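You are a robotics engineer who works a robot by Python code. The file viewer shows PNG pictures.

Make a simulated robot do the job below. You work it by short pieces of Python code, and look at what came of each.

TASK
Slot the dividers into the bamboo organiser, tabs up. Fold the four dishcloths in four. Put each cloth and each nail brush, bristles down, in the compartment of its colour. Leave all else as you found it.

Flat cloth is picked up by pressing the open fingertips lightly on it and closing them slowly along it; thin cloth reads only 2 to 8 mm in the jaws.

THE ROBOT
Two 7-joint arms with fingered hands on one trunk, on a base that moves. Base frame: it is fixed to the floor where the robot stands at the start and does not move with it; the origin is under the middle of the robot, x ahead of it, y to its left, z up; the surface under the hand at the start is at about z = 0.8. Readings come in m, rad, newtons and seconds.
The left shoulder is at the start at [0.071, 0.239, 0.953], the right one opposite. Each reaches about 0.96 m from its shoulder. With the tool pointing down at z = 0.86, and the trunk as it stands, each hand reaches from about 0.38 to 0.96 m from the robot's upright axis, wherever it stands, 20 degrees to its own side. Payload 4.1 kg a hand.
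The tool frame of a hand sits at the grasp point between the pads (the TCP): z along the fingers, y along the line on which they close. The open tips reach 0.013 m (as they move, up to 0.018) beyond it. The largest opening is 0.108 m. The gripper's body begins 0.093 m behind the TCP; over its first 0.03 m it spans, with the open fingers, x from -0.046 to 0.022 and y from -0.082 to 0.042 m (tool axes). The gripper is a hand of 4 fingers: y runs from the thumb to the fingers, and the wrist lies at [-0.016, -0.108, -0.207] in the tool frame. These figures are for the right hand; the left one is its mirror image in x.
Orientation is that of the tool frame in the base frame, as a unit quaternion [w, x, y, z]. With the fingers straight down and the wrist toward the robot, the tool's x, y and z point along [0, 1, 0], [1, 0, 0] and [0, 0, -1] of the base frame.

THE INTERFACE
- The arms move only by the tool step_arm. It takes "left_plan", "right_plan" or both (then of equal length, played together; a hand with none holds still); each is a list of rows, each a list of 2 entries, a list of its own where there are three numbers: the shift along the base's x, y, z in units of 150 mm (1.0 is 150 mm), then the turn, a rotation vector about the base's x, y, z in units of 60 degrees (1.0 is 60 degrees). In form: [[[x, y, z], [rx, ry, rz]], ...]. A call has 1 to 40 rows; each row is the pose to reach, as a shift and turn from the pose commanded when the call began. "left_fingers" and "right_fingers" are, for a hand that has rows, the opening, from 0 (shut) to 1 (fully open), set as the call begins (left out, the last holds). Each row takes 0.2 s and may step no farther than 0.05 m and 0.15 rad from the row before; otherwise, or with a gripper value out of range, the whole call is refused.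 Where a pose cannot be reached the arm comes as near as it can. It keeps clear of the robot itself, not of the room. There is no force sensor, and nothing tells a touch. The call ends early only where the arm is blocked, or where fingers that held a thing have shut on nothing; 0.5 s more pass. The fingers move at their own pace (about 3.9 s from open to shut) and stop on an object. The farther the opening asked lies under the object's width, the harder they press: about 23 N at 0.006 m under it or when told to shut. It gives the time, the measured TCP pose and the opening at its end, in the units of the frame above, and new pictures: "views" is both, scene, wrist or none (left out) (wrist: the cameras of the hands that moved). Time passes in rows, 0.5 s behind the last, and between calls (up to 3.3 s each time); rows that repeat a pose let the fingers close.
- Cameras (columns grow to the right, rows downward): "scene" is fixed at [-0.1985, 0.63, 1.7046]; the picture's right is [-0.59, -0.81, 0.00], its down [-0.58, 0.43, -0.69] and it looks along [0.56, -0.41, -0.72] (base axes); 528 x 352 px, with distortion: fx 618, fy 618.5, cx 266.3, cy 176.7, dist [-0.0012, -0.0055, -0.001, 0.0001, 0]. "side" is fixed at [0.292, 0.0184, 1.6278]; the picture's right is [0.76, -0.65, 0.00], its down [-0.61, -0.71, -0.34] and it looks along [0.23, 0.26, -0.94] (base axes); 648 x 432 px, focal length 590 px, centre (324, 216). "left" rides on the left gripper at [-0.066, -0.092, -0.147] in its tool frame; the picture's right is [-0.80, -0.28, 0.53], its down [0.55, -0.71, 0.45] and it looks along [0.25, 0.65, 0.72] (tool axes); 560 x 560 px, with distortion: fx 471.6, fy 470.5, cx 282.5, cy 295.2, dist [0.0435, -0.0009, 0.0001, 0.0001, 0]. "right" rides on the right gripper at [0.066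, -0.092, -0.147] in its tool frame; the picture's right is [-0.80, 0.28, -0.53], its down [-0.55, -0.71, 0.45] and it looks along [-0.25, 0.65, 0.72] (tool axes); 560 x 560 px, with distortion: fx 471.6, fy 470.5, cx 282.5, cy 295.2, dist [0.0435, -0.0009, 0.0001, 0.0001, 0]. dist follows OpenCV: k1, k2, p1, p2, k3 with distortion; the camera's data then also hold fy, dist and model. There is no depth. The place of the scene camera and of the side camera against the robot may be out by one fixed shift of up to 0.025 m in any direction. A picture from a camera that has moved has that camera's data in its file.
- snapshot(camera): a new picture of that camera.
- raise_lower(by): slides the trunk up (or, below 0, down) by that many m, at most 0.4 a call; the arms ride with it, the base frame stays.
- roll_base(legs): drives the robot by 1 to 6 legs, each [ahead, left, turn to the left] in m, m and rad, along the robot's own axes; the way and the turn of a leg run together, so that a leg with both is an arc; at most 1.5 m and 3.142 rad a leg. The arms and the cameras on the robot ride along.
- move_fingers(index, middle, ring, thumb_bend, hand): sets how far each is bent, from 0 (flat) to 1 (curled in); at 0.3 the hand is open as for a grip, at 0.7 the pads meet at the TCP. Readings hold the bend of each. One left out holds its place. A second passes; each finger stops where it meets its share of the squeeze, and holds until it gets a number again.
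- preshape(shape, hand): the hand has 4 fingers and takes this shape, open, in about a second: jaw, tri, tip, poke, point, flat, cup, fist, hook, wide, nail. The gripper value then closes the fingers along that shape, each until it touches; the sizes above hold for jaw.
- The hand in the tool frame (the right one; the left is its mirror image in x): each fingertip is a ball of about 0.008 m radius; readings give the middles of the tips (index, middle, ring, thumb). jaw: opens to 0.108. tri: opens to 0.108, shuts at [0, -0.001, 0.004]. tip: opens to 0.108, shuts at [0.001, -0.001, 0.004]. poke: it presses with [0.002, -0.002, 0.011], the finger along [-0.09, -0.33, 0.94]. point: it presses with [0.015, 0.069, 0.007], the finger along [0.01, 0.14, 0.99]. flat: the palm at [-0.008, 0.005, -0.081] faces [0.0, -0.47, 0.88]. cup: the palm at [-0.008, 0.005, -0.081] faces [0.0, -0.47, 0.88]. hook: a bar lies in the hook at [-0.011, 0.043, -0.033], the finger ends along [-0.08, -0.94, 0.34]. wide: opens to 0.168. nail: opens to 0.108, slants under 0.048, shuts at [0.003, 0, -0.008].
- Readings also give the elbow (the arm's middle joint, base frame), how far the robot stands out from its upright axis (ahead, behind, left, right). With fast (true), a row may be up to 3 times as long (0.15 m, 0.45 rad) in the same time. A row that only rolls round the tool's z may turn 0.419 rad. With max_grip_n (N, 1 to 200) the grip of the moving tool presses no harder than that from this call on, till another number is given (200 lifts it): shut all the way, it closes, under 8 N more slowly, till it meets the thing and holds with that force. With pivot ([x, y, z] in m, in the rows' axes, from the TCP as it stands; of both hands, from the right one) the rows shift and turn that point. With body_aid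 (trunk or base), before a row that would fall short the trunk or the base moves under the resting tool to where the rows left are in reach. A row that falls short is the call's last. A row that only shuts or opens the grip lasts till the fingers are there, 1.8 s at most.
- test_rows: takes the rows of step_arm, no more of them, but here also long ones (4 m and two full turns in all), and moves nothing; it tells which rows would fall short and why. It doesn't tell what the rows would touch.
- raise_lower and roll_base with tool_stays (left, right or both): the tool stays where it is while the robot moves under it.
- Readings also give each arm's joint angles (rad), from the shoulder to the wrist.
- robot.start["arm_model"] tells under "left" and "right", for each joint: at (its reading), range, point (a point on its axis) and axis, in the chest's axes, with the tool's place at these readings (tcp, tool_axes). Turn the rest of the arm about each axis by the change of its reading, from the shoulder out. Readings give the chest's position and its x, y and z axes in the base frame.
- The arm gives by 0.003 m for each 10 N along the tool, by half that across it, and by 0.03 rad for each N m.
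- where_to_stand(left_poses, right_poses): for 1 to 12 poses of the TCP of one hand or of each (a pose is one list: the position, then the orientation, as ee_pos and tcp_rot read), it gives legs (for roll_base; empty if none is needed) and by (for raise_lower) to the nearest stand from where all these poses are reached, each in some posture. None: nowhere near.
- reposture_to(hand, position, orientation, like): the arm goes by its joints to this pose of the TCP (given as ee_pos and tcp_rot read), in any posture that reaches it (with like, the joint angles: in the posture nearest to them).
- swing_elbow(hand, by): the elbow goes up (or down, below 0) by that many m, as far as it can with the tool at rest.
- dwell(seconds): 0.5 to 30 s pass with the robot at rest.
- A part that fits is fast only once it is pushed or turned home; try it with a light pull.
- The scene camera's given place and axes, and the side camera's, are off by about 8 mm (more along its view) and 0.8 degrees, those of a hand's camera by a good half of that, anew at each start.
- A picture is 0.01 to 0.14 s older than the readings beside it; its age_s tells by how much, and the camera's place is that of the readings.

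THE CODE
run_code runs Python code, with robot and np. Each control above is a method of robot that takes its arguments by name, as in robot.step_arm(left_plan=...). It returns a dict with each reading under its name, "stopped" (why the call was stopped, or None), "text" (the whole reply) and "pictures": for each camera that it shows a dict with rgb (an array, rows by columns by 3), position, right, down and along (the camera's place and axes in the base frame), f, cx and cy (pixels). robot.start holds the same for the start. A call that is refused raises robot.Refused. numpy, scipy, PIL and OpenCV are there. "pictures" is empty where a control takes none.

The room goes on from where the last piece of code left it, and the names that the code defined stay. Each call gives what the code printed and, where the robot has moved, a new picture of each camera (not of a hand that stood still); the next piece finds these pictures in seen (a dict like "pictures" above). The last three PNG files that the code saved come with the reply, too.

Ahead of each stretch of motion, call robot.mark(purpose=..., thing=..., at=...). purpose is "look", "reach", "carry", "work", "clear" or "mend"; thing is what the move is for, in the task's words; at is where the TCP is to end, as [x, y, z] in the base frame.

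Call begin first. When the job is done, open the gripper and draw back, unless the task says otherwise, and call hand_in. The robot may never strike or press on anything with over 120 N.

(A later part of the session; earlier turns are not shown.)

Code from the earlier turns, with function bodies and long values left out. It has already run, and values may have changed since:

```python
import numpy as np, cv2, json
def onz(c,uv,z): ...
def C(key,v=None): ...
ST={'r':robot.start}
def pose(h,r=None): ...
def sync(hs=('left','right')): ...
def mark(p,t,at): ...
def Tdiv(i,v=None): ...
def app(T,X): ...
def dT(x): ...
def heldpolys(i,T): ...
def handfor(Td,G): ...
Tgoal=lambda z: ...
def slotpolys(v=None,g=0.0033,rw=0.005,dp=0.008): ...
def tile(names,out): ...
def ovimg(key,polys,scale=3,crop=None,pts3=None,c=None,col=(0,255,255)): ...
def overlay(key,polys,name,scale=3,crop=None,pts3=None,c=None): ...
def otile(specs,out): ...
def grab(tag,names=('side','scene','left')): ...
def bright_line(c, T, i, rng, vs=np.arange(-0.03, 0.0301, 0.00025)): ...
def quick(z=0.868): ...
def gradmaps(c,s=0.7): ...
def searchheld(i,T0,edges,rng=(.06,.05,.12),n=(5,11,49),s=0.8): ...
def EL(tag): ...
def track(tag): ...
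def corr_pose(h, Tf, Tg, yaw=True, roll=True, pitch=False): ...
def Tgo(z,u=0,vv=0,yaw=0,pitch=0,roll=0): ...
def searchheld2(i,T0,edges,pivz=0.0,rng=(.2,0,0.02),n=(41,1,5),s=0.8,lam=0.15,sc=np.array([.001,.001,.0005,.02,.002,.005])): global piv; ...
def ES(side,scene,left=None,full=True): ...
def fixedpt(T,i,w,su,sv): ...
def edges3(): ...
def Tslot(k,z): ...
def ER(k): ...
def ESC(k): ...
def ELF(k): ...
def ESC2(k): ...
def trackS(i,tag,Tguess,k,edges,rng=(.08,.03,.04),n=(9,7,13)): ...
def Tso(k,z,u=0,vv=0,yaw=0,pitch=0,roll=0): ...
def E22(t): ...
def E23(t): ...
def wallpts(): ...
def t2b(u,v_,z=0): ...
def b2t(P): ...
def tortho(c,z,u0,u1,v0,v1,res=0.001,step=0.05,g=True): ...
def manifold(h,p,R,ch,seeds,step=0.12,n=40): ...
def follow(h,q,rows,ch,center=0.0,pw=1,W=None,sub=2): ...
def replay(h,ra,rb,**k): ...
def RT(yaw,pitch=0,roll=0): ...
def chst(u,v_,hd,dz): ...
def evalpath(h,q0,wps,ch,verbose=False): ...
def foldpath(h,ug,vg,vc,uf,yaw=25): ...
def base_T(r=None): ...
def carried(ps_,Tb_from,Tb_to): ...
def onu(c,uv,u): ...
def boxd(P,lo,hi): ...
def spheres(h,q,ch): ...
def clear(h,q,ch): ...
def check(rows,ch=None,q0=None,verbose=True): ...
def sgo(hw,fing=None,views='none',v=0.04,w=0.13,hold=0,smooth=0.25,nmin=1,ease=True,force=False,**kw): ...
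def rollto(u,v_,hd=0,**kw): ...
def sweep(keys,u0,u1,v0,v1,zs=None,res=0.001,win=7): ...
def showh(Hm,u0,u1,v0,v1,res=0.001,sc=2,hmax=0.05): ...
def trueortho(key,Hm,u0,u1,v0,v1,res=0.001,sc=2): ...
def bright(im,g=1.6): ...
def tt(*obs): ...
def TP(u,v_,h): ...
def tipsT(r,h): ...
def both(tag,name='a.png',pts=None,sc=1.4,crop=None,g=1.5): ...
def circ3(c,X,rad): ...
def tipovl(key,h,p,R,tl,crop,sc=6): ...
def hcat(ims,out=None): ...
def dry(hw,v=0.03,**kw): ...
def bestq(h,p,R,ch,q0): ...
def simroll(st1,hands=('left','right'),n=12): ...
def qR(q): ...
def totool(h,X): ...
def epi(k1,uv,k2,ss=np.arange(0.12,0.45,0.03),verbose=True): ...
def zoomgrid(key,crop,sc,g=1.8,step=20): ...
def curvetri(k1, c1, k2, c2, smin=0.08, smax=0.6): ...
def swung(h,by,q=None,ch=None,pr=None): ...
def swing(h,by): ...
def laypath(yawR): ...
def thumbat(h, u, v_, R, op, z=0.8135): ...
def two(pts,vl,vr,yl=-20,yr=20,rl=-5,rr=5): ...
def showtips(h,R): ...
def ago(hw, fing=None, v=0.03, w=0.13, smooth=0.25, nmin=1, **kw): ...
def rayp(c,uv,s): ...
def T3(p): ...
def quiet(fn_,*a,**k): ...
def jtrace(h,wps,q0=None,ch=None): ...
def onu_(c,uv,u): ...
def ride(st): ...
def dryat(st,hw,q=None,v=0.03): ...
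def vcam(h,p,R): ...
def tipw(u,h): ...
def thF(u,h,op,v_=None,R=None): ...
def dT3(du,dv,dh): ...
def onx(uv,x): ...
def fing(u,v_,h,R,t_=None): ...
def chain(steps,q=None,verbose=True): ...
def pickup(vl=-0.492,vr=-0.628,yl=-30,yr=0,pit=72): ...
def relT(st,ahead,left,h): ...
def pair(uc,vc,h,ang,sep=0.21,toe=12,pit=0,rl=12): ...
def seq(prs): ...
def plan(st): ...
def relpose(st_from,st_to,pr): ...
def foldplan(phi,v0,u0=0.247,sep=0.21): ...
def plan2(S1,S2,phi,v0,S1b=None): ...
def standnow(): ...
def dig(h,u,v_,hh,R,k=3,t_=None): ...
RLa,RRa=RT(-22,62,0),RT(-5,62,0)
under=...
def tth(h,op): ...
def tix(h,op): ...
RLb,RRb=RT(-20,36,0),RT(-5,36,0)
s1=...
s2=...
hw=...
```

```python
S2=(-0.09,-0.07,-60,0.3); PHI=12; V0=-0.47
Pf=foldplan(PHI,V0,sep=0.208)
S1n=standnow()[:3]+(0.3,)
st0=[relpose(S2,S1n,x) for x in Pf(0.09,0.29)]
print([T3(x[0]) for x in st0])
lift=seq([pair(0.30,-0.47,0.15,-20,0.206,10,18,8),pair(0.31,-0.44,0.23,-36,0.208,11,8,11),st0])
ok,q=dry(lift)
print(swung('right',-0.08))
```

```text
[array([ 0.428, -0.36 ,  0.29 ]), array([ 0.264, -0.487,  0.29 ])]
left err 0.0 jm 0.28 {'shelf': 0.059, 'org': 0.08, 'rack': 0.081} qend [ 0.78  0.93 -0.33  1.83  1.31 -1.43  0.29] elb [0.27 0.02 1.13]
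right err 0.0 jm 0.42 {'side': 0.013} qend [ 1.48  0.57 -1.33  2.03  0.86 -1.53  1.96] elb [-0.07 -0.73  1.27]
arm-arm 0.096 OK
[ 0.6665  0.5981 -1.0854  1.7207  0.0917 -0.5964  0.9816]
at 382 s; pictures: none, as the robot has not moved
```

```python
for by in (-0.08,-0.14):
    q0={'left':np.array(ST['r']['left_joint angles']),'right':swung('right',by)}
    ok,q=dry(lift,q0=q0)
    fold=seq([Pf(0.11,0.262),Pf(0.07,0.23),Pf(-0.02,0.14),Pf(-0.08,0.11),Pf(-0.01,0.09,-8),Pf(0.05,0.025,-12),Pf(0.05,0.10)])
    chain([(S2,fold)],q=q)
```

```text
left err 0.0 jm 0.28 {'shelf': 0.059, 'org': 0.08, 'rack': 0.081} qend [ 0.78  0.93 -0.33  1.83  1.31 -1.43  0.29] elb [0.27 0.02 1.13]
right err 0.0 jm 0.12 {'side': 0.06} qend [ 1.12  0.31 -0.9   1.98  0.55 -1.89  1.58] elb [-0.06 -0.68  1.11]
arm-arm 0.096 OK
(-0.09, -0.07, -60, 0.3) left err 0.0 jm 0.36 {'shelf': 0.031, 'table': 0.083, 'org': 0.074} qend [ 0.45  0.86 -0.41  1.83  1.12 -1.15  0.15] elb [ 0.48 -0.03  1.04]
     right err 0.0 jm 0.14 {'table': 0.085} qend [ 0.91  0.34 -1.27  1.89  0.3  -1.59  1.76] elb [-0.14 -0.56  1.04]
     arm-arm 0.111 OK
left err 0.0 jm 0.28 {'shelf': 0.059, 'org': 0.08, 'rack': 0.081} qend [ 0.78  0.93 -0.33  1.83  1.31 -1.43  0.29] elb [0.27 0.02 1.13]
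right err 0.0033 jm 0.0 {} qend [ 0.93  0.03 -0.65  1.9   0.2  -2.01  1.2 ] elb [-0.05 -0.58  1.04]
arm-arm 0.096 NOT OK
(-0.09, -0.07, -60, 0.3) left err 0.0 jm 0.36 {'shelf': 0.031, 'table': 0.083, 'org': 0.074} qend [ 0.45  0.86 -0.41  1.83  1.12 -1.15  0.15] elb [ 0.48 -0.03  1.04]
     right err 0.0 jm 0.02 {'table': 0.085} qend [ 0.63  0.11 -0.96  1.83  0.02 -1.67  1.35] elb [-0.13 -0.46  0.95]
     arm-arm 0.111 OK
at 382 s; pictures: none, as the robot has not moved
```

```python
mark('carry','yellow dishcloth',Pf(0.09,0.29)[1][0])
swing('right',-0.07)
sgo(lift,v=0.028)
grab('118',['left','right','scene'])
rollto(*S2[:3]); sync()
print(standnow(),T3(pose('left')[0]),T3(pose('right')[0]))
grab('119',['left','right','scene','side'])
hcat([C('left119')['rgb'],C('right119')['rgb'],zoomgrid('scene119',(380,0,528,130),4.5,1.2,20)],'a.png')
```

```text
elbow [-0.23  -0.738  1.022] [0.7, 0.621, -1.141, 1.712, 0.049, -0.578, 1.075] None [0.2 0.8 0.1]
left err 0.0 jm 0.27 {'shelf': 0.059, 'org': 0.079, 'rack': 0.081} qend [ 0.78  0.93 -0.33  1.83  1.31 -1.43  0.29] elb [0.27 0.02 1.13]
right err 0.0 jm 0.16 {'side': 0.049} qend [ 1.16  0.36 -0.96  1.99  0.61 -1.84  1.65] elb [-0.06 -0.69  1.14]
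arm-arm 0.096 OK
left pos [ 0.5061 -0.2387  1.0884] err mm [ 0.8  0.9 -0.6] rot err [-0.004  0.001  0.   ] w 0.0008 bend [0.7, 0.99, 1.0, 0.69] q [0.771, 0.913, -0.305, 1.848, 1.293, -1.454, 0.298] elbow [0.257, 0.09, 1.124]
right pos [ 0.3802 -0.4041  1.0887] err mm [ 1.3  0.7 -0.3] rot err [-0.004  0.003  0.002] w 0.0012 bend [0.7, 1.0, 1.0, 0.68] q [1.164, 0.368, -0.963, 2.002, 0.616, -1.85, 1.653] elbow [0.117, -0.684, 1.137]
t 387.1 stopped None
base [-0.0821 -0.0568  0.    ] -59.27557796689107 None [0.74, 0.29, 0.59, 0.35] L [ 0.4956 -0.4945  1.0886] R [ 0.2925 -0.5401  1.0889]
(-0.08212132980991976, -0.05678544875450387, -59.27557796689107, 0.30090000000000006) [ 0.496 -0.495  0.29 ] [ 0.292 -0.54   0.29 ]
at 391 s; pictures: scene, right, left, side, a.png
```

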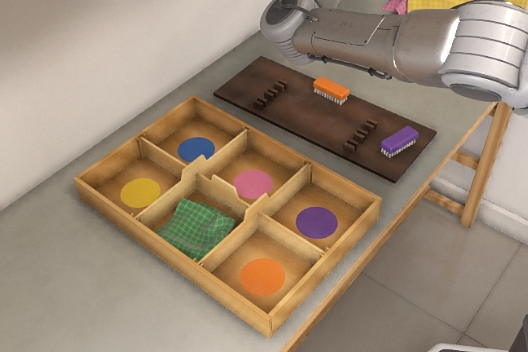

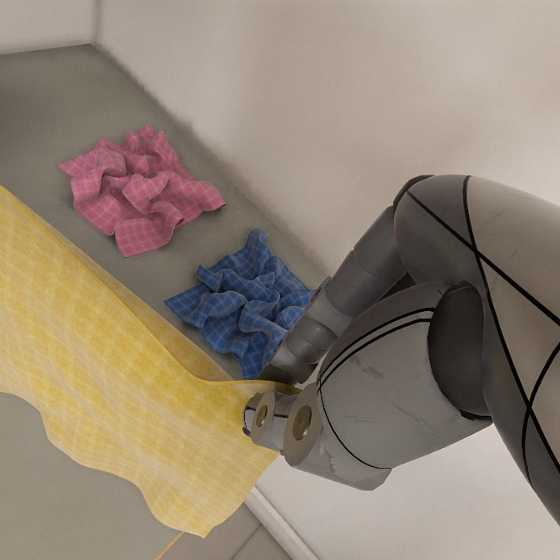

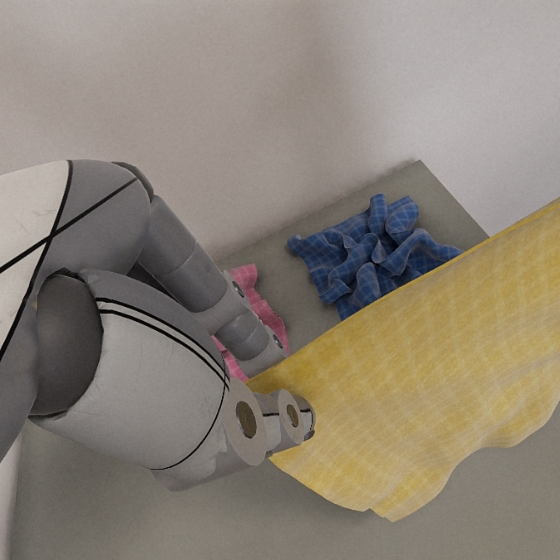

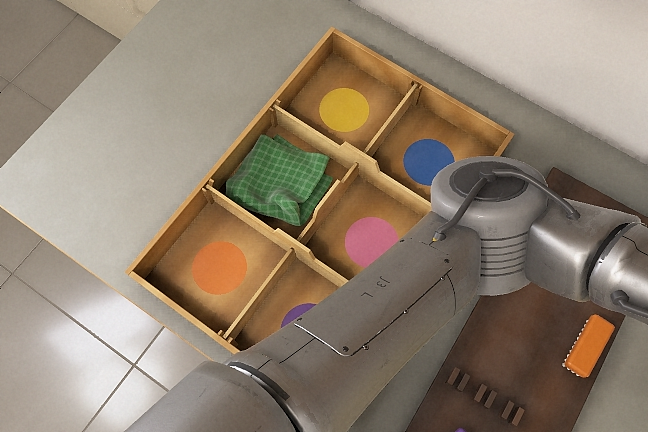

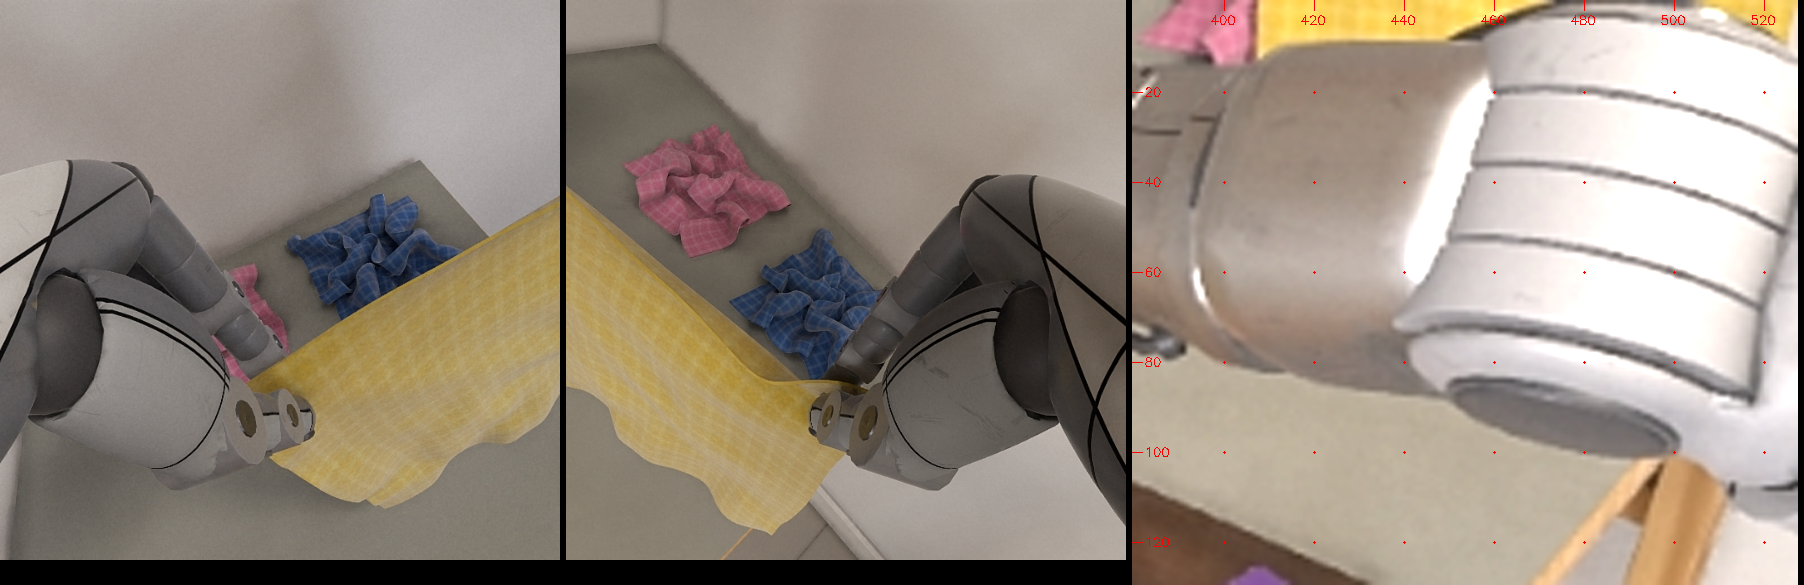

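```python
for k,uv in (('left119',(392,521)),('right119',(205,538))):
    print(k,[T3(np.ravel(onz(C(k),uv,0.799+hh))) for hh in (0.055,0.065,0.075)])
r=curvetri('left119',[(440,495),(457,465),(480,449),(500,447),(520,444),(540,428),(559,410)],'right119',[(0,392),(20,397),(40,412),(48,435),(80,463),(115,475),(135,485),(150,510),(175,528),(205,538)])
def foldco(P3,phi=PHI,v0=V0,u0=0.247):
    a=np.radians(-90+phi); fw=np.array([np.cos(a),np.sin(a)]); e=np.array([-np.sin(a),np.cos(a)]); c=np.array([u0,v0])+e*0.12
    d=np.array(P3[:2])-c; return np.round([d@fw,d@e,P3[2]],3)
print(foldco(T3(pose('left')[0])),foldco(T3(pose('right')[0])))
for k,uv in (('left119',(392,521)),('right119',(205,538))): print(foldco(T3(np.ravel(onz(C(k),uv,0.799+0.065)))))
```

```text
left119 [array([ 0.494, -0.493,  0.055]), array([ 0.493, -0.491,  0.065]), array([ 0.493, -0.488,  0.075])]
right119 [array([ 0.262, -0.547,  0.055]), array([ 0.263, -0.545,  0.065]), array([ 0.263, -0.542,  0.075])]
(440, 495) [ 0.451 -0.538 -0.123] res 0.1 toolL [0.043 0.042 0.413]
(457, 465) [ 0.43 -0.52  0.02] res 0.1 toolL [-0.008  0.024  0.277]
(480, 449) [ 0.413 -0.511  0.068] res 0.1 toolL [-0.034  0.016  0.234]
(500, 447) [ 0.377 -0.547 -0.078] res 0.1 toolL [-0.039  0.05   0.385]
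(520, 444) [ 0.376 -0.519  0.01 ] res 2.9 toolL [-0.058  0.023  0.298]
(540, 428) [ 0.367 -0.512  0.057] res 1.8 toolL [-0.077  0.016  0.254]
(559, 410) [ 0.366 -0.5    0.12 ] res 0.1 toolL [-0.091  0.004  0.194]
[0.076 0.118 0.29 ] [ 0.078 -0.091  0.29 ]
[0.072 0.116 0.065]
[ 0.077 -0.12   0.065]
at 391 s; pictures: none, as the robot has not moved
```

```python
def foldplan(phi,v0,u0=0.247,sep=0.208):
    ang=-90+phi; a=np.radians(ang); fw=np.array([np.cos(a),np.sin(a)]); e=np.array([-np.sin(a),np.cos(a)])
    c=np.array([u0,v0])+e*0.12
    def P(s,h,pit=0,de=0,dang=0,sp=None):
        m=c+fw*s+e*de; return pair(m[0],m[1],h,ang+dang,sp or sep,pit=pit)
    return P
Pf=foldplan(PHI,V0)
mark('work','yellow dishcloth',Pf(0.05,0.025)[1][0])
back=seq([Pf(0.11,0.255,de=0.008),Pf(0.07,0.225,4,de=0.008),Pf(0.01,0.178,8,de=0.008),Pf(-0.04,0.135,8,de=0.008),Pf(-0.075,0.11,4,de=0.008)])
ok,_=dry(back)
if ok:
    sgo(back,v=0.02)
    grab('120',['left','right','scene'])
    hcat([C('left120')['rgb'],C('right120')['rgb'],zoomgrid('scene120',(380,0,528,130),4.5,1.2,20)],'a.png')
    hcat([tortho(C('left120'),0.802,0.22,0.55,-0.62,-0.33,res=0.0004),tortho(C('right120'),0.802,0.22,0.55,-0.62,-0.33,res=0.0004)],'b.png')
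```

```text
left err 0.0 jm 0.35 {'shelf': 0.033, 'org': 0.07} qend [ 0.11  0.96 -0.19  2.16  1.13 -1.11  0.15] elb [0.46 0.11 1.03]
right err 0.0 jm 0.13 {} qend [ 0.9   0.23 -1.46  2.1   0.15 -1.87  1.97] elb [-0.1  -0.52  1.02]
arm-arm 0.124 OK
left err 0.0 jm 0.35 {'shelf': 0.03, 'org': 0.071} qend [ 0.11  0.96 -0.19  2.16  1.13 -1.11  0.15] elb [0.46 0.11 1.03]
right err 0.0 jm 0.14 {} qend [ 0.92  0.23 -1.47  2.1   0.16 -1.87  1.99] elb [-0.1  -0.52  1.03]
arm-arm 0.124 OK
left pos [ 0.5315 -0.2213  0.9087] err mm [-0.  -0.1 -0.3] rot err [-0.001  0.002  0.002] w 0.0008 bend [0.7, 0.99, 1.0, 0.69] q [0.105, 0.956, -0.192, 2.169, 1.124, -1.115, 0.157] elbow [0.414, 0.219, 1.034]
right pos [ 0.3459 -0.3148  0.9093] err mm [ 0.3 -0.3  0.3] rot err [-0.    -0.004 -0.001] w 0.0004 bend [0.7, 1.0, 1.0, 0.69] q [0.855, 0.218, -1.428, 2.096, 0.101, -1.881, 1.915] elbow [0.027, -0.518, 1.009]
t 394.7 stopped None
at 395 s; pictures: scene, right, left, side, a.png, b.png
```

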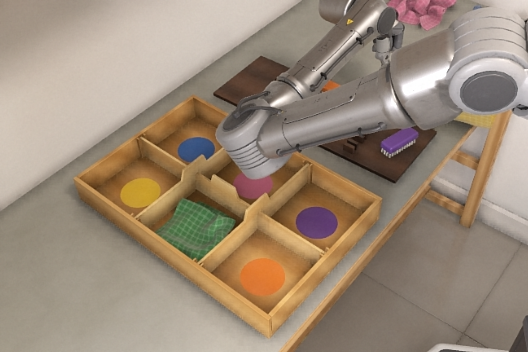

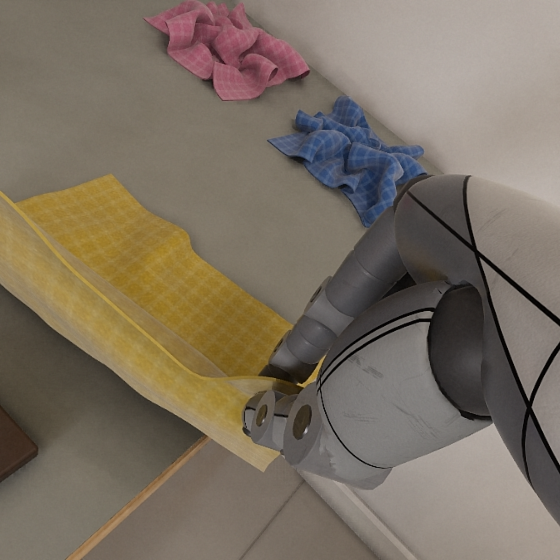

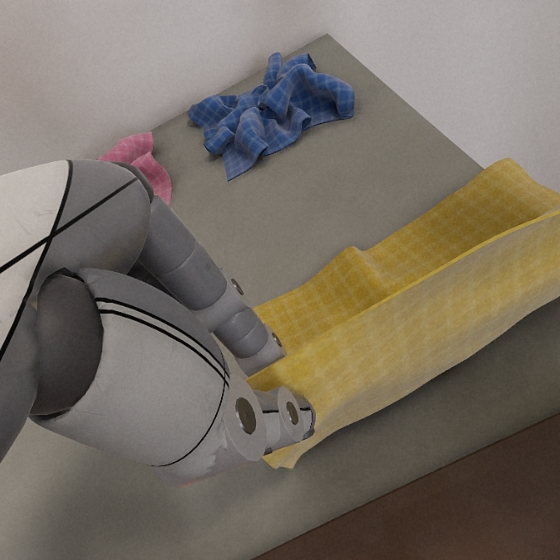

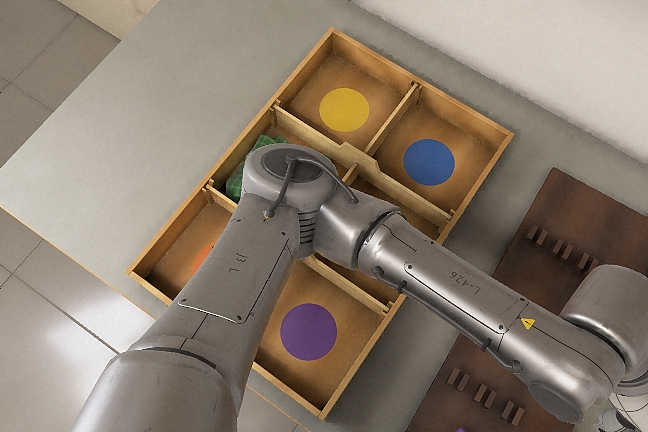

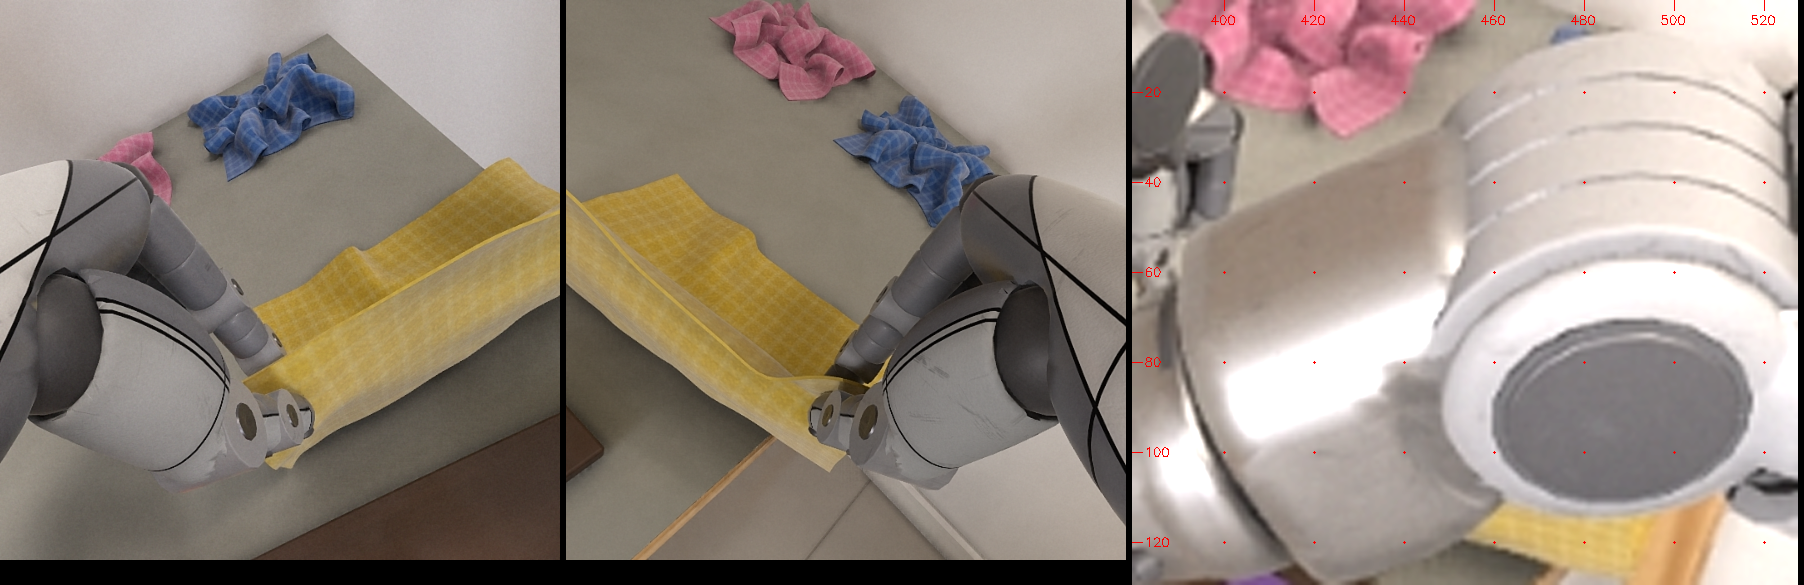

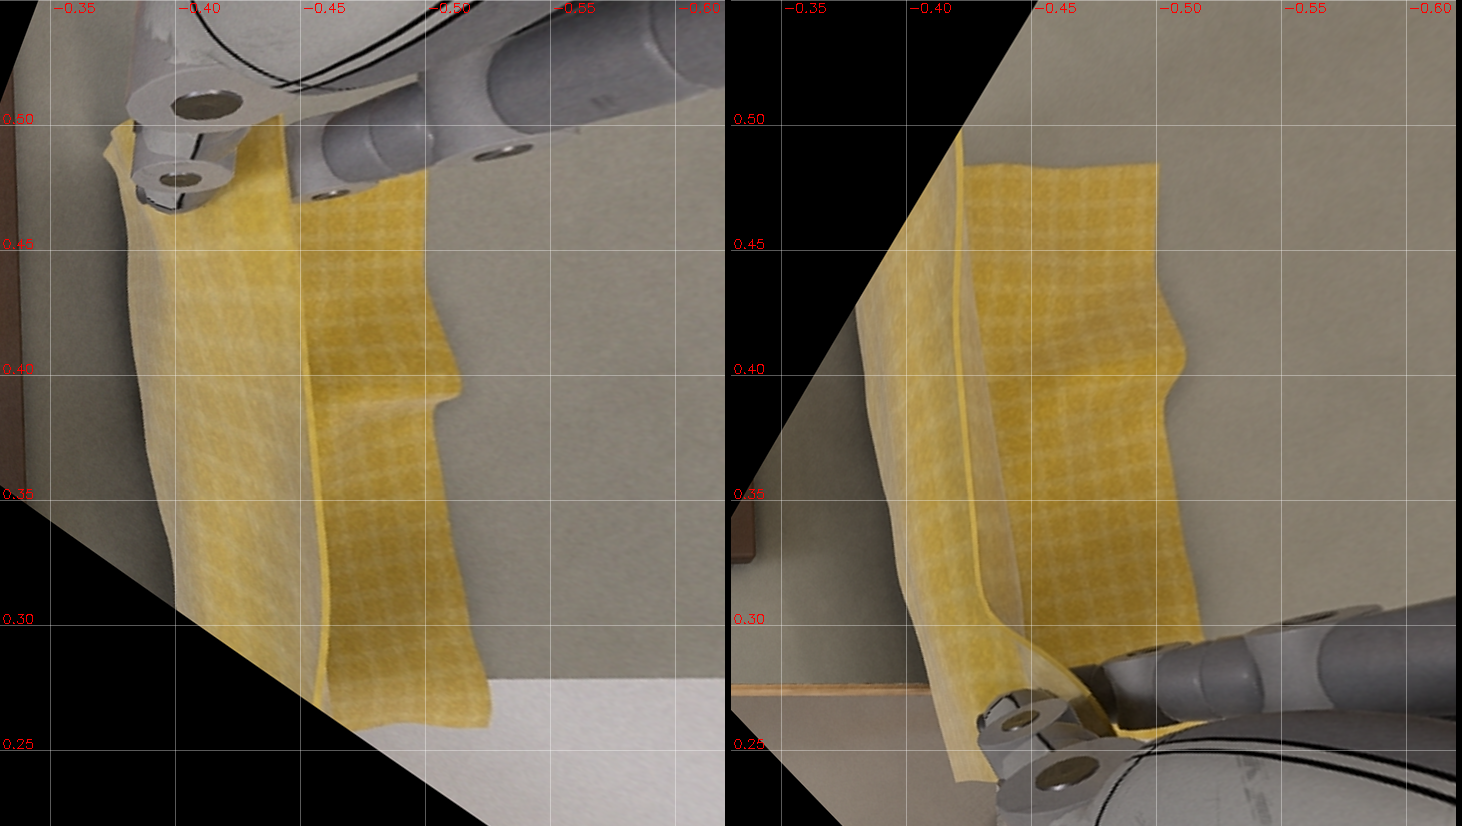

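```python
def over(pl,pr,steps,toe=12,rl=12):
    pl,pr=np.array(pl),np.array(pr); e=(pl-pr)/np.linalg.norm(pl-pr); fw=np.array([e[1],-e[0]]); ang=np.degrees(np.arctan2(fw[1],fw[0]))
    return {'left':[(TP(*(pl+fw*s),h),RT(ang-toe,pit,-rl)) for s,h,pit in steps],'right':[(TP(*(pr+fw*s),h),RT(ang+toe,pit,rl)) for s,h,pit in steps]}
fw_=over((0.473,-0.487),(0.266,-0.508),[(-0.10,0.115,-4),(-0.058,0.10,-12),(-0.02,0.064,-20),(0,0.026,-24)])
ok,_=dry(fw_)
if ok:
    sgo(fw_,v=0.018)
    grab('121',['left','right','scene'])
    hcat([tortho(C('left121'),0.805,0.22,0.55,-0.60,-0.33,res=0.0004),tortho(C('right121'),0.805,0.22,0.55,-0.60,-0.33,res=0.0004)],'b.png')
```

```text
left err 0.0 jm 0.38 {'table': 0.061, 'org': 0.075} qend [ 0.75  0.67 -0.68  1.4   1.15 -1.42  0.05] elb [ 0.46 -0.14  1.06]
right err 0.0 jm 0.11 {'table': 0.064} qend [ 0.82  0.31 -1.1   1.69  0.64 -1.53  1.67] elb [-0.13 -0.53  1.01]
arm-arm 0.094 OK
left err 0.0 jm 0.37 {'table': 0.061, 'org': 0.074} qend [ 0.75  0.67 -0.68  1.4   1.15 -1.42  0.05] elb [ 0.46 -0.14  1.06]
right err 0.0 jm 0.1 {'table': 0.064} qend [ 0.83  0.31 -1.11  1.69  0.64 -1.52  1.68] elb [-0.13 -0.53  1.02]
arm-arm 0.094 OK
left pos [ 0.5799 -0.3516  0.8249] err mm [-0.8  0.  -0.1] rot err [0.001 0.001 0.004] w 0.0 bend [0.7, 1.0, 1.0, 0.7] q [0.735, 0.674, -0.667, 1.428, 1.134, -1.433, 0.07] elbow [0.482, -0.014, 1.053]
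right pos [ 0.3863 -0.4242  0.8256] err mm [0.5 0.1 0.6] rot err [-0.001 -0.003 -0.002] w 0.0004 bend [0.7, 1.0, 1.0, 0.69] q [0.82, 0.309, -1.101, 1.712, 0.632, -1.539, 1.682] elbow [0.001, -0.546, 1.013]
t 401.4 stopped None
at 402 s; pictures: scene, right, left, side, b.png
```

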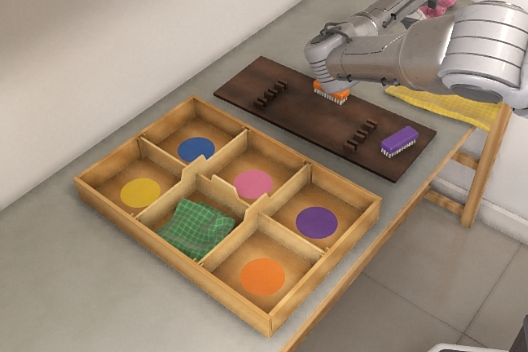

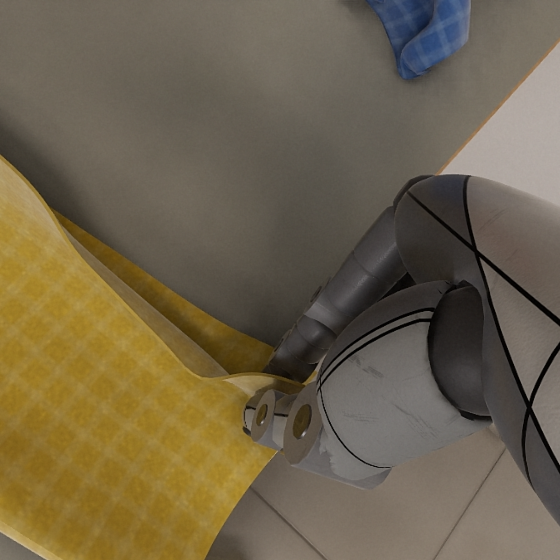

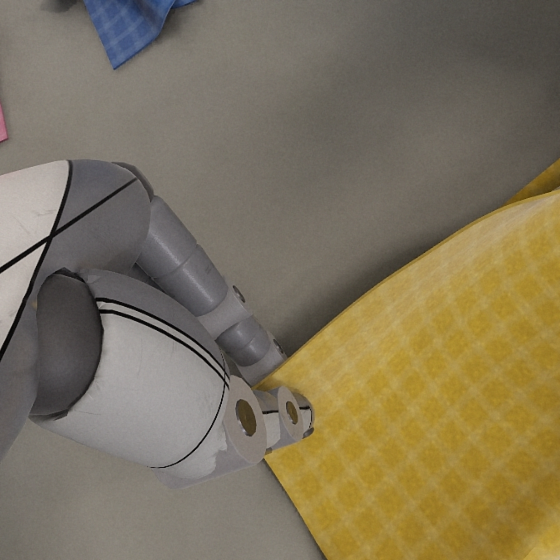

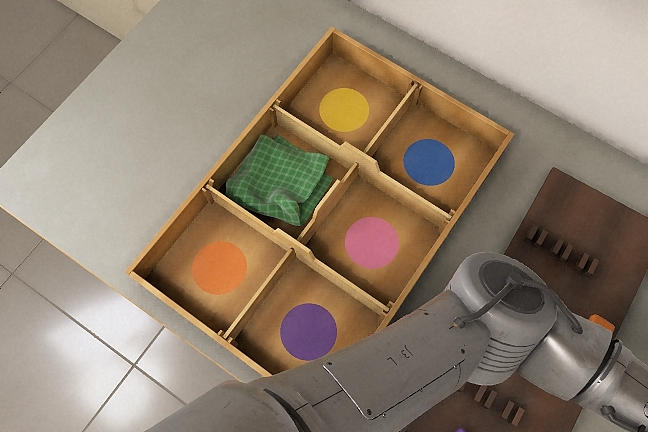

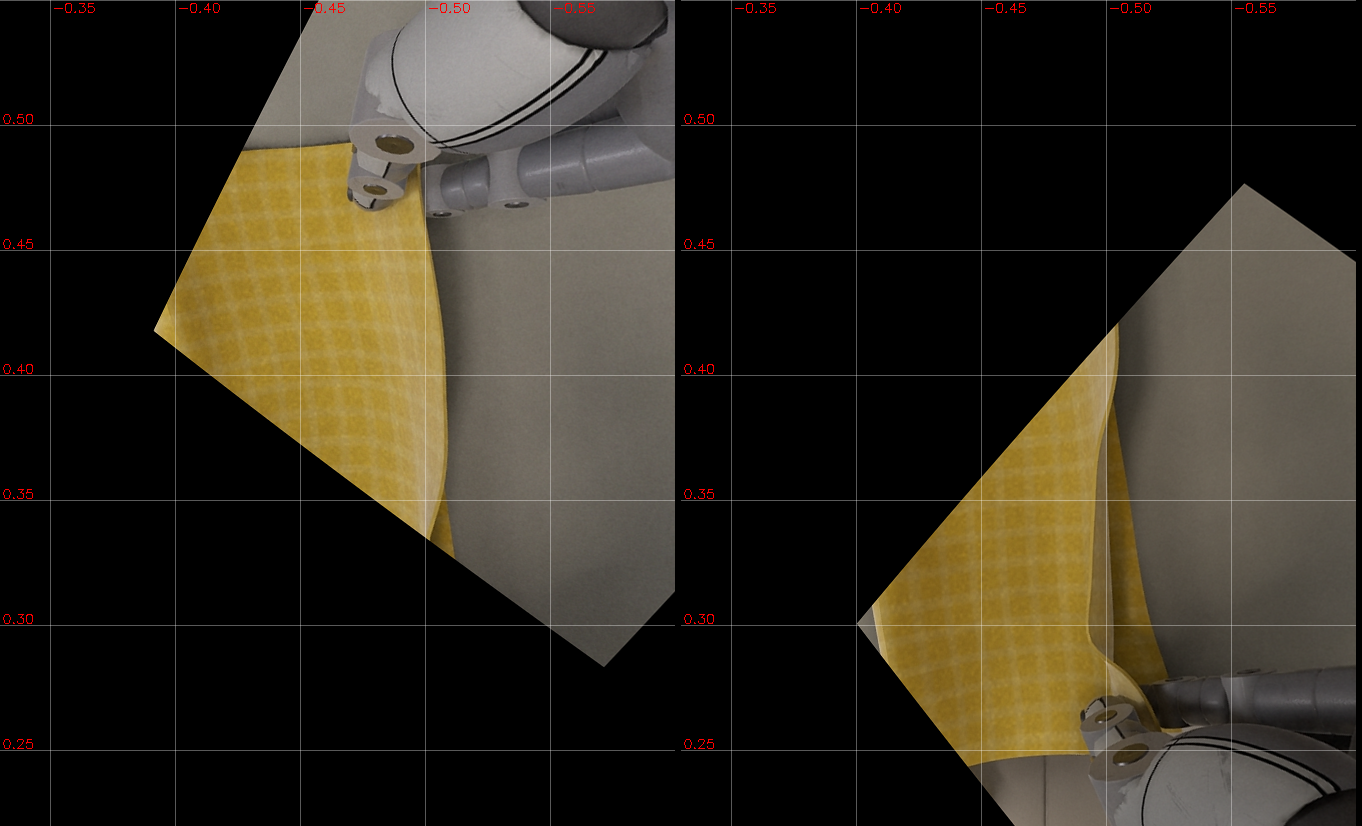

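```python
mark('clear','yellow dishcloth',TP(0.24,-0.475,0.08))
rel1=over((0.473,-0.487),(0.266,-0.508),[(0.008,0.024,-24)])
sgo(rel1,fing={'left':0.17,'right':0.17},nmin=4,ease=False)
S1b=(-0.30,-0.26,-28,0.3); S2n=standnow()[:3]+(0.3,)
tgt={'left':(TP(0.31,-0.31,0.10),RT(-82,10,0)),'right':(TP(0.19,-0.46,0.08),RT(3,42,0))}
rl={h:relpose(S1b,S2n,tgt[h]) for h in tgt}; print({h:T3(rl[h][0]) for h in rl})
up_=over((0.473,-0.487),(0.266,-0.508),[(0.024,0.026,-24),(0.034,0.06,-18),(0.02,0.095,-5)])
hw={h:up_[h]+[rl[h]] for h in rl}
ok,q=dry(hw)
if ok:
    sgo(hw,v=0.025,fing=None)
    grab('122',['left','right','scene'])
    hcat([C('left122')['rgb'],C('right122')['rgb'],zoomgrid('scene122',(380,30,528,160),4.3,1.2,20)],'a.png')
```

```text
left err 0.0 jm 0.58 {'table': 0.059} qend [ 0.76  0.66 -0.68  1.37  1.14 -1.42  0.04] elb [ 0.46 -0.15  1.06]
right err 0.0 jm 0.48 {'table': 0.062} qend [ 0.83  0.31 -1.11  1.68  0.65 -1.52  1.67] elb [-0.13 -0.53  1.02]
arm-arm 0.094 OK
left pos [ 0.5843 -0.3586  0.8235] err mm [0.8 0.5 0.5] rot err [0.001 0.001 0.004] w 0.0175 bend [0.62, 0.93, 0.95, 0.64] q [0.754, 0.66, -0.672, 1.388, 1.133, -1.426, 0.052] elbow [0.482, -0.023, 1.055]
right pos [ 0.3886 -0.4308  0.8235] err mm [0.  1.  0.5] rot err [-0.004 -0.002 -0.001] w 0.0179 bend [0.62, 0.93, 0.95, 0.63] q [0.824, 0.311, -1.098, 1.695, 0.634, -1.527, 1.669] elbow [0.001, -0.546, 1.014]
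t 404.0 stopped None
{'left': array([ 0.413, -0.416,  0.1  ]), 'right': array([ 0.233, -0.482,  0.08 ])}
left err 0.0 jm 0.4 {'table': 0.06, 'org': 0.065} qend [ 0.27  0.9  -0.39  2.11  1.14 -1.02 -0.21] elb [0.47 0.05 1.03]
right err 0.0 jm 0.39 {'table': 0.063} qend [ 0.76  0.61 -1.63  1.91 -0.8  -1.06  1.82] elb [-0.25 -0.56  1.02]
arm-arm 0.094 OK
left err 0.0 jm 0.4 {'table': 0.06, 'org': 0.065} qend [ 0.27  0.9  -0.39  2.11  1.14 -1.02 -0.21] elb [0.47 0.05 1.03]
right err 0.0 jm 0.39 {'table': 0.062} qend [ 0.76  0.61 -1.63  1.91 -0.8  -1.06  1.83] elb [-0.25 -0.56  1.02]
arm-arm 0.094 OK
left pos [ 0.5049 -0.2977  0.8999] err mm [-0.1  0.5  0.9] rot err [ 0.002 -0.003  0.002] w 0.0175 bend [0.62, 0.93, 0.95, 0.64] q [0.269, 0.897, -0.384, 2.121, 1.127, -1.035, -0.201] elbow [0.438, 0.165, 1.025]
right pos [ 0.3474 -0.4073  0.8799] err mm [0.4 0.3 0.9] rot err [-0.003  0.005  0.003] w 0.0179 bend [0.62, 0.93, 0.95, 0.63] q [0.749, 0.609, -1.616, 1.916, -0.801, -1.058, 1.806] elbow [-0.106, -0.601, 1.022]
t 407.8 stopped None
at 408 s; pictures: scene, right, left, side, a.png
```

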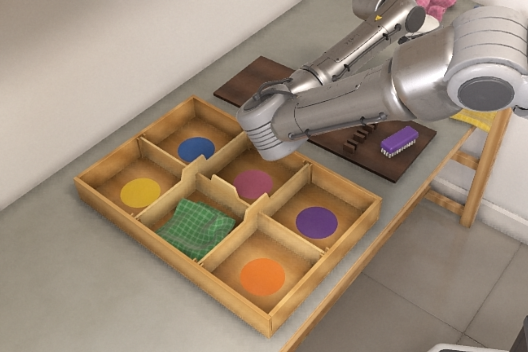

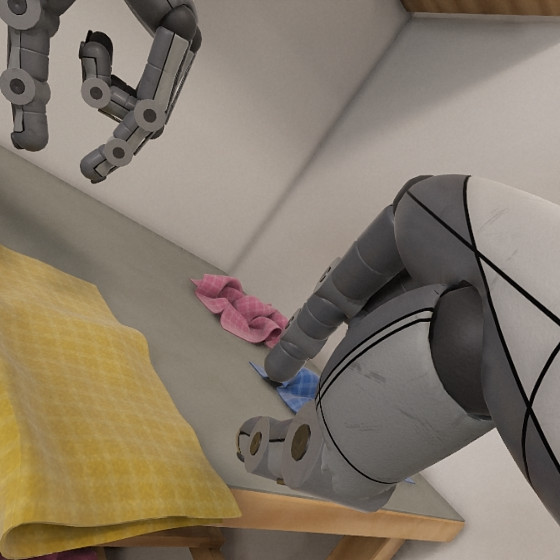

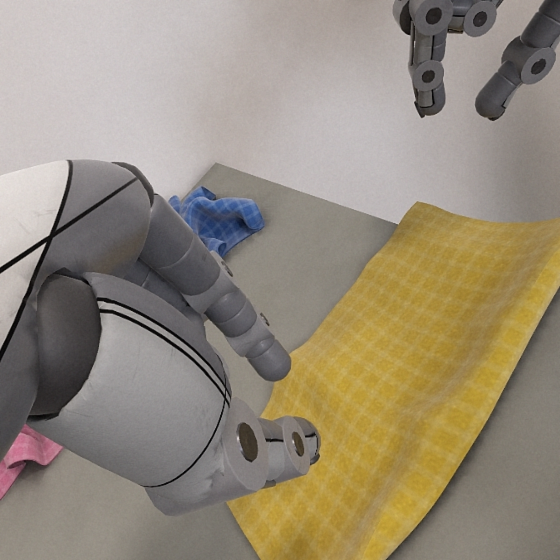

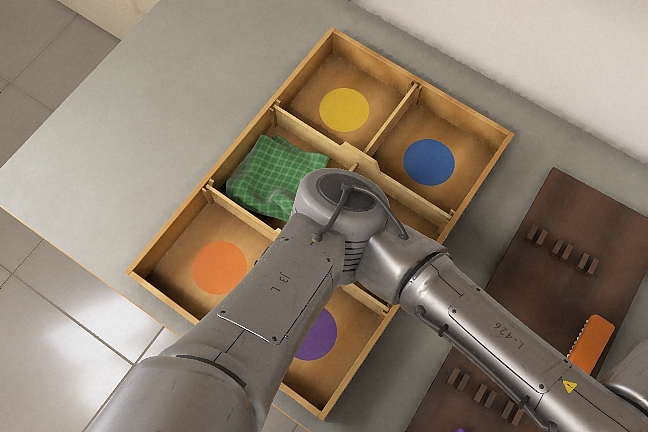

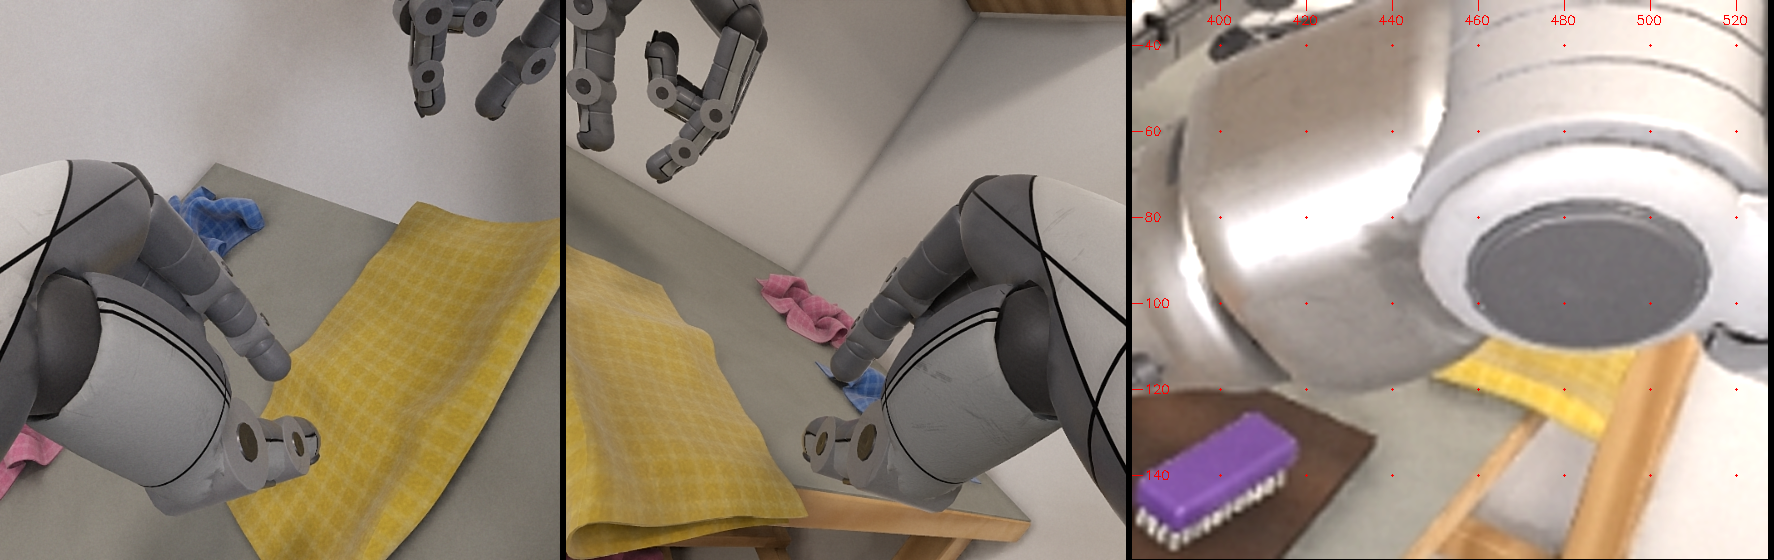

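```python
import inspect
print(standnow())
for h in ('left','right'):
    print(h, T3(pose(h)[0]), tipsT(ST['r'],h))
```

```text
(-0.08221808215020505, -0.056760170608818036, -59.27557796689107, 0.3006000000000001)
left [ 0.413 -0.416  0.101] [[ 0.4061 -0.4318  0.8981]
 [ 0.4257 -0.4069  0.9493]
 [ 0.4443 -0.411   0.9578]
 [ 0.4207 -0.4003  0.8942]]
right [ 0.233 -0.482  0.081] [[ 0.2474 -0.4897  0.888 ]
 [ 0.1965 -0.4724  0.9147]
 [ 0.1803 -0.4836  0.9201]
 [ 0.2224 -0.4775  0.8657]]
at 408 s; pictures: none, as the robot has not moved
```

```python
from PIL import Image
Image.fromarray(np.hstack([C('left122')['rgb'],C('right122')['rgb']])).save('a.png')
```

```text
at 408 s; pictures: a.png
```

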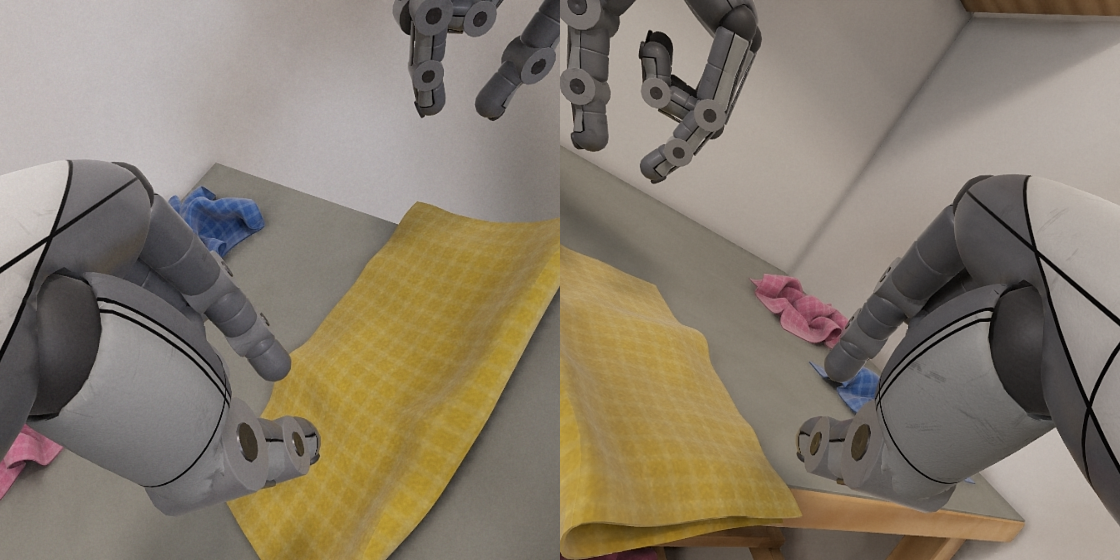

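```python
mark('reach','yellow dishcloth',TP(0.19,-0.46,0.08))
r=rollto(-0.30,-0.26,-28); sync()
grab('123',('left','right','side','scene'))
hcat([C('left123')['rgb'],C('right123')['rgb']],'a.png')
for h in ('left','right'): print(h,T3(pose(h)[0]))
```

```text
base [-0.3005 -0.2615  0.    ] -27.99208235274812 None [0.61, 0.29, 0.61, 0.47] L [ 0.3117 -0.3089  0.8988] R [ 0.1921 -0.4593  0.8794]
left [ 0.312 -0.309  0.1  ]
right [ 0.192 -0.459  0.08 ]
at 410 s; pictures: scene, right, left, side, a.png
```

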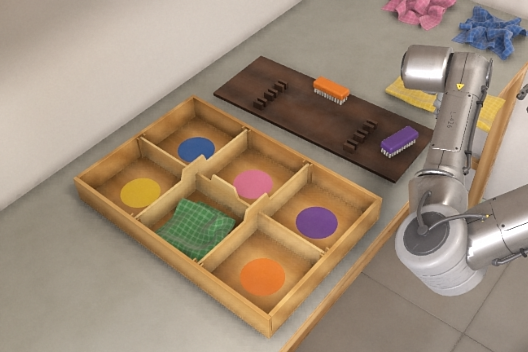

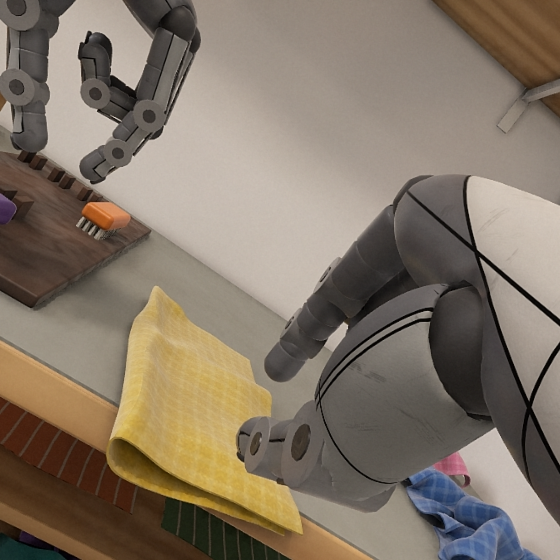

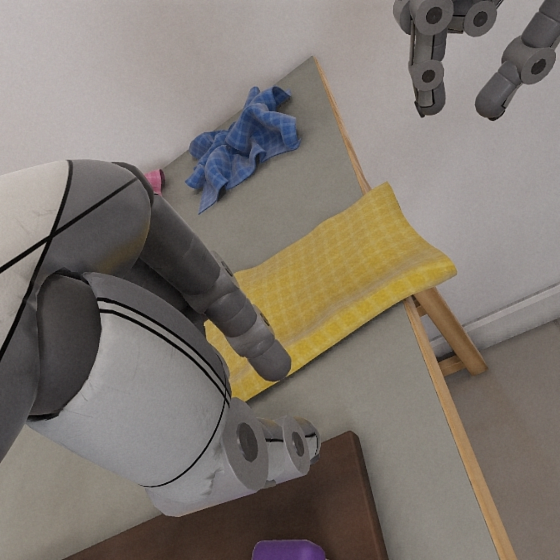

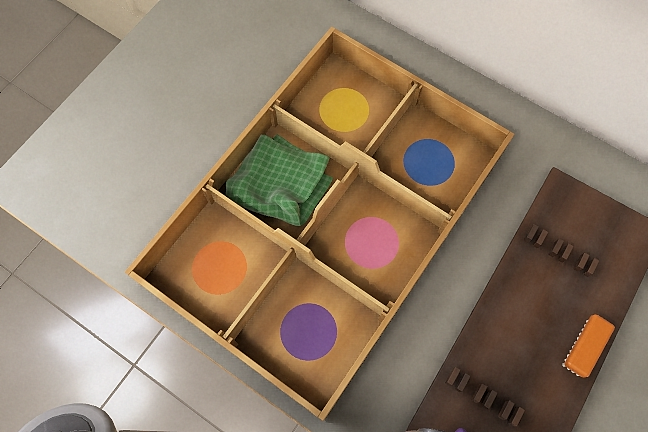

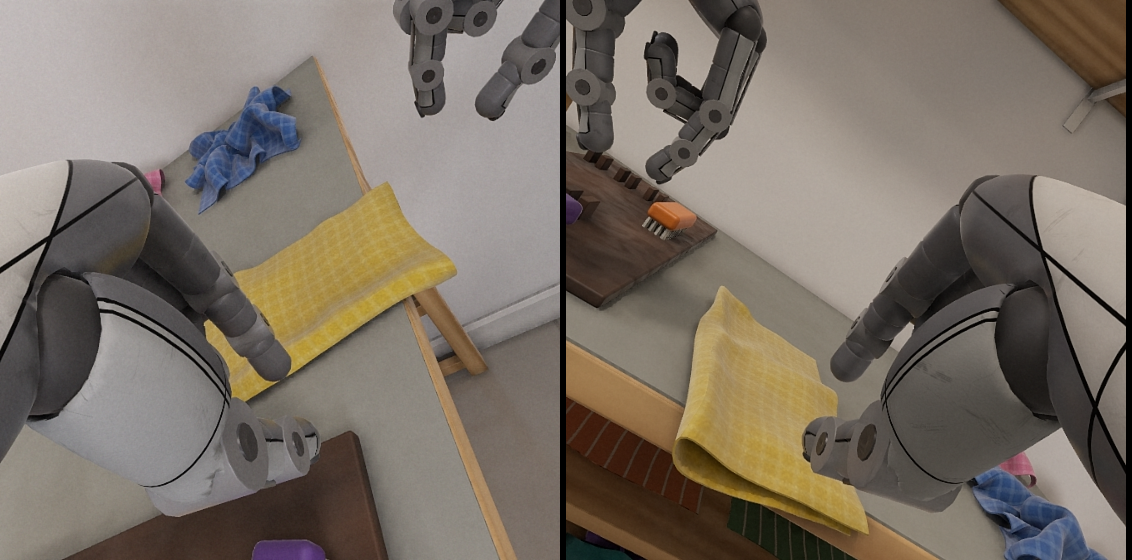

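```python
hcat([zoomgrid('left123',(330,160,480,320),5,1.3),zoomgrid('right123',(90,400,330,560),4,1.3)],'a.png')
```

```text
at 410 s; pictures: a.png
```

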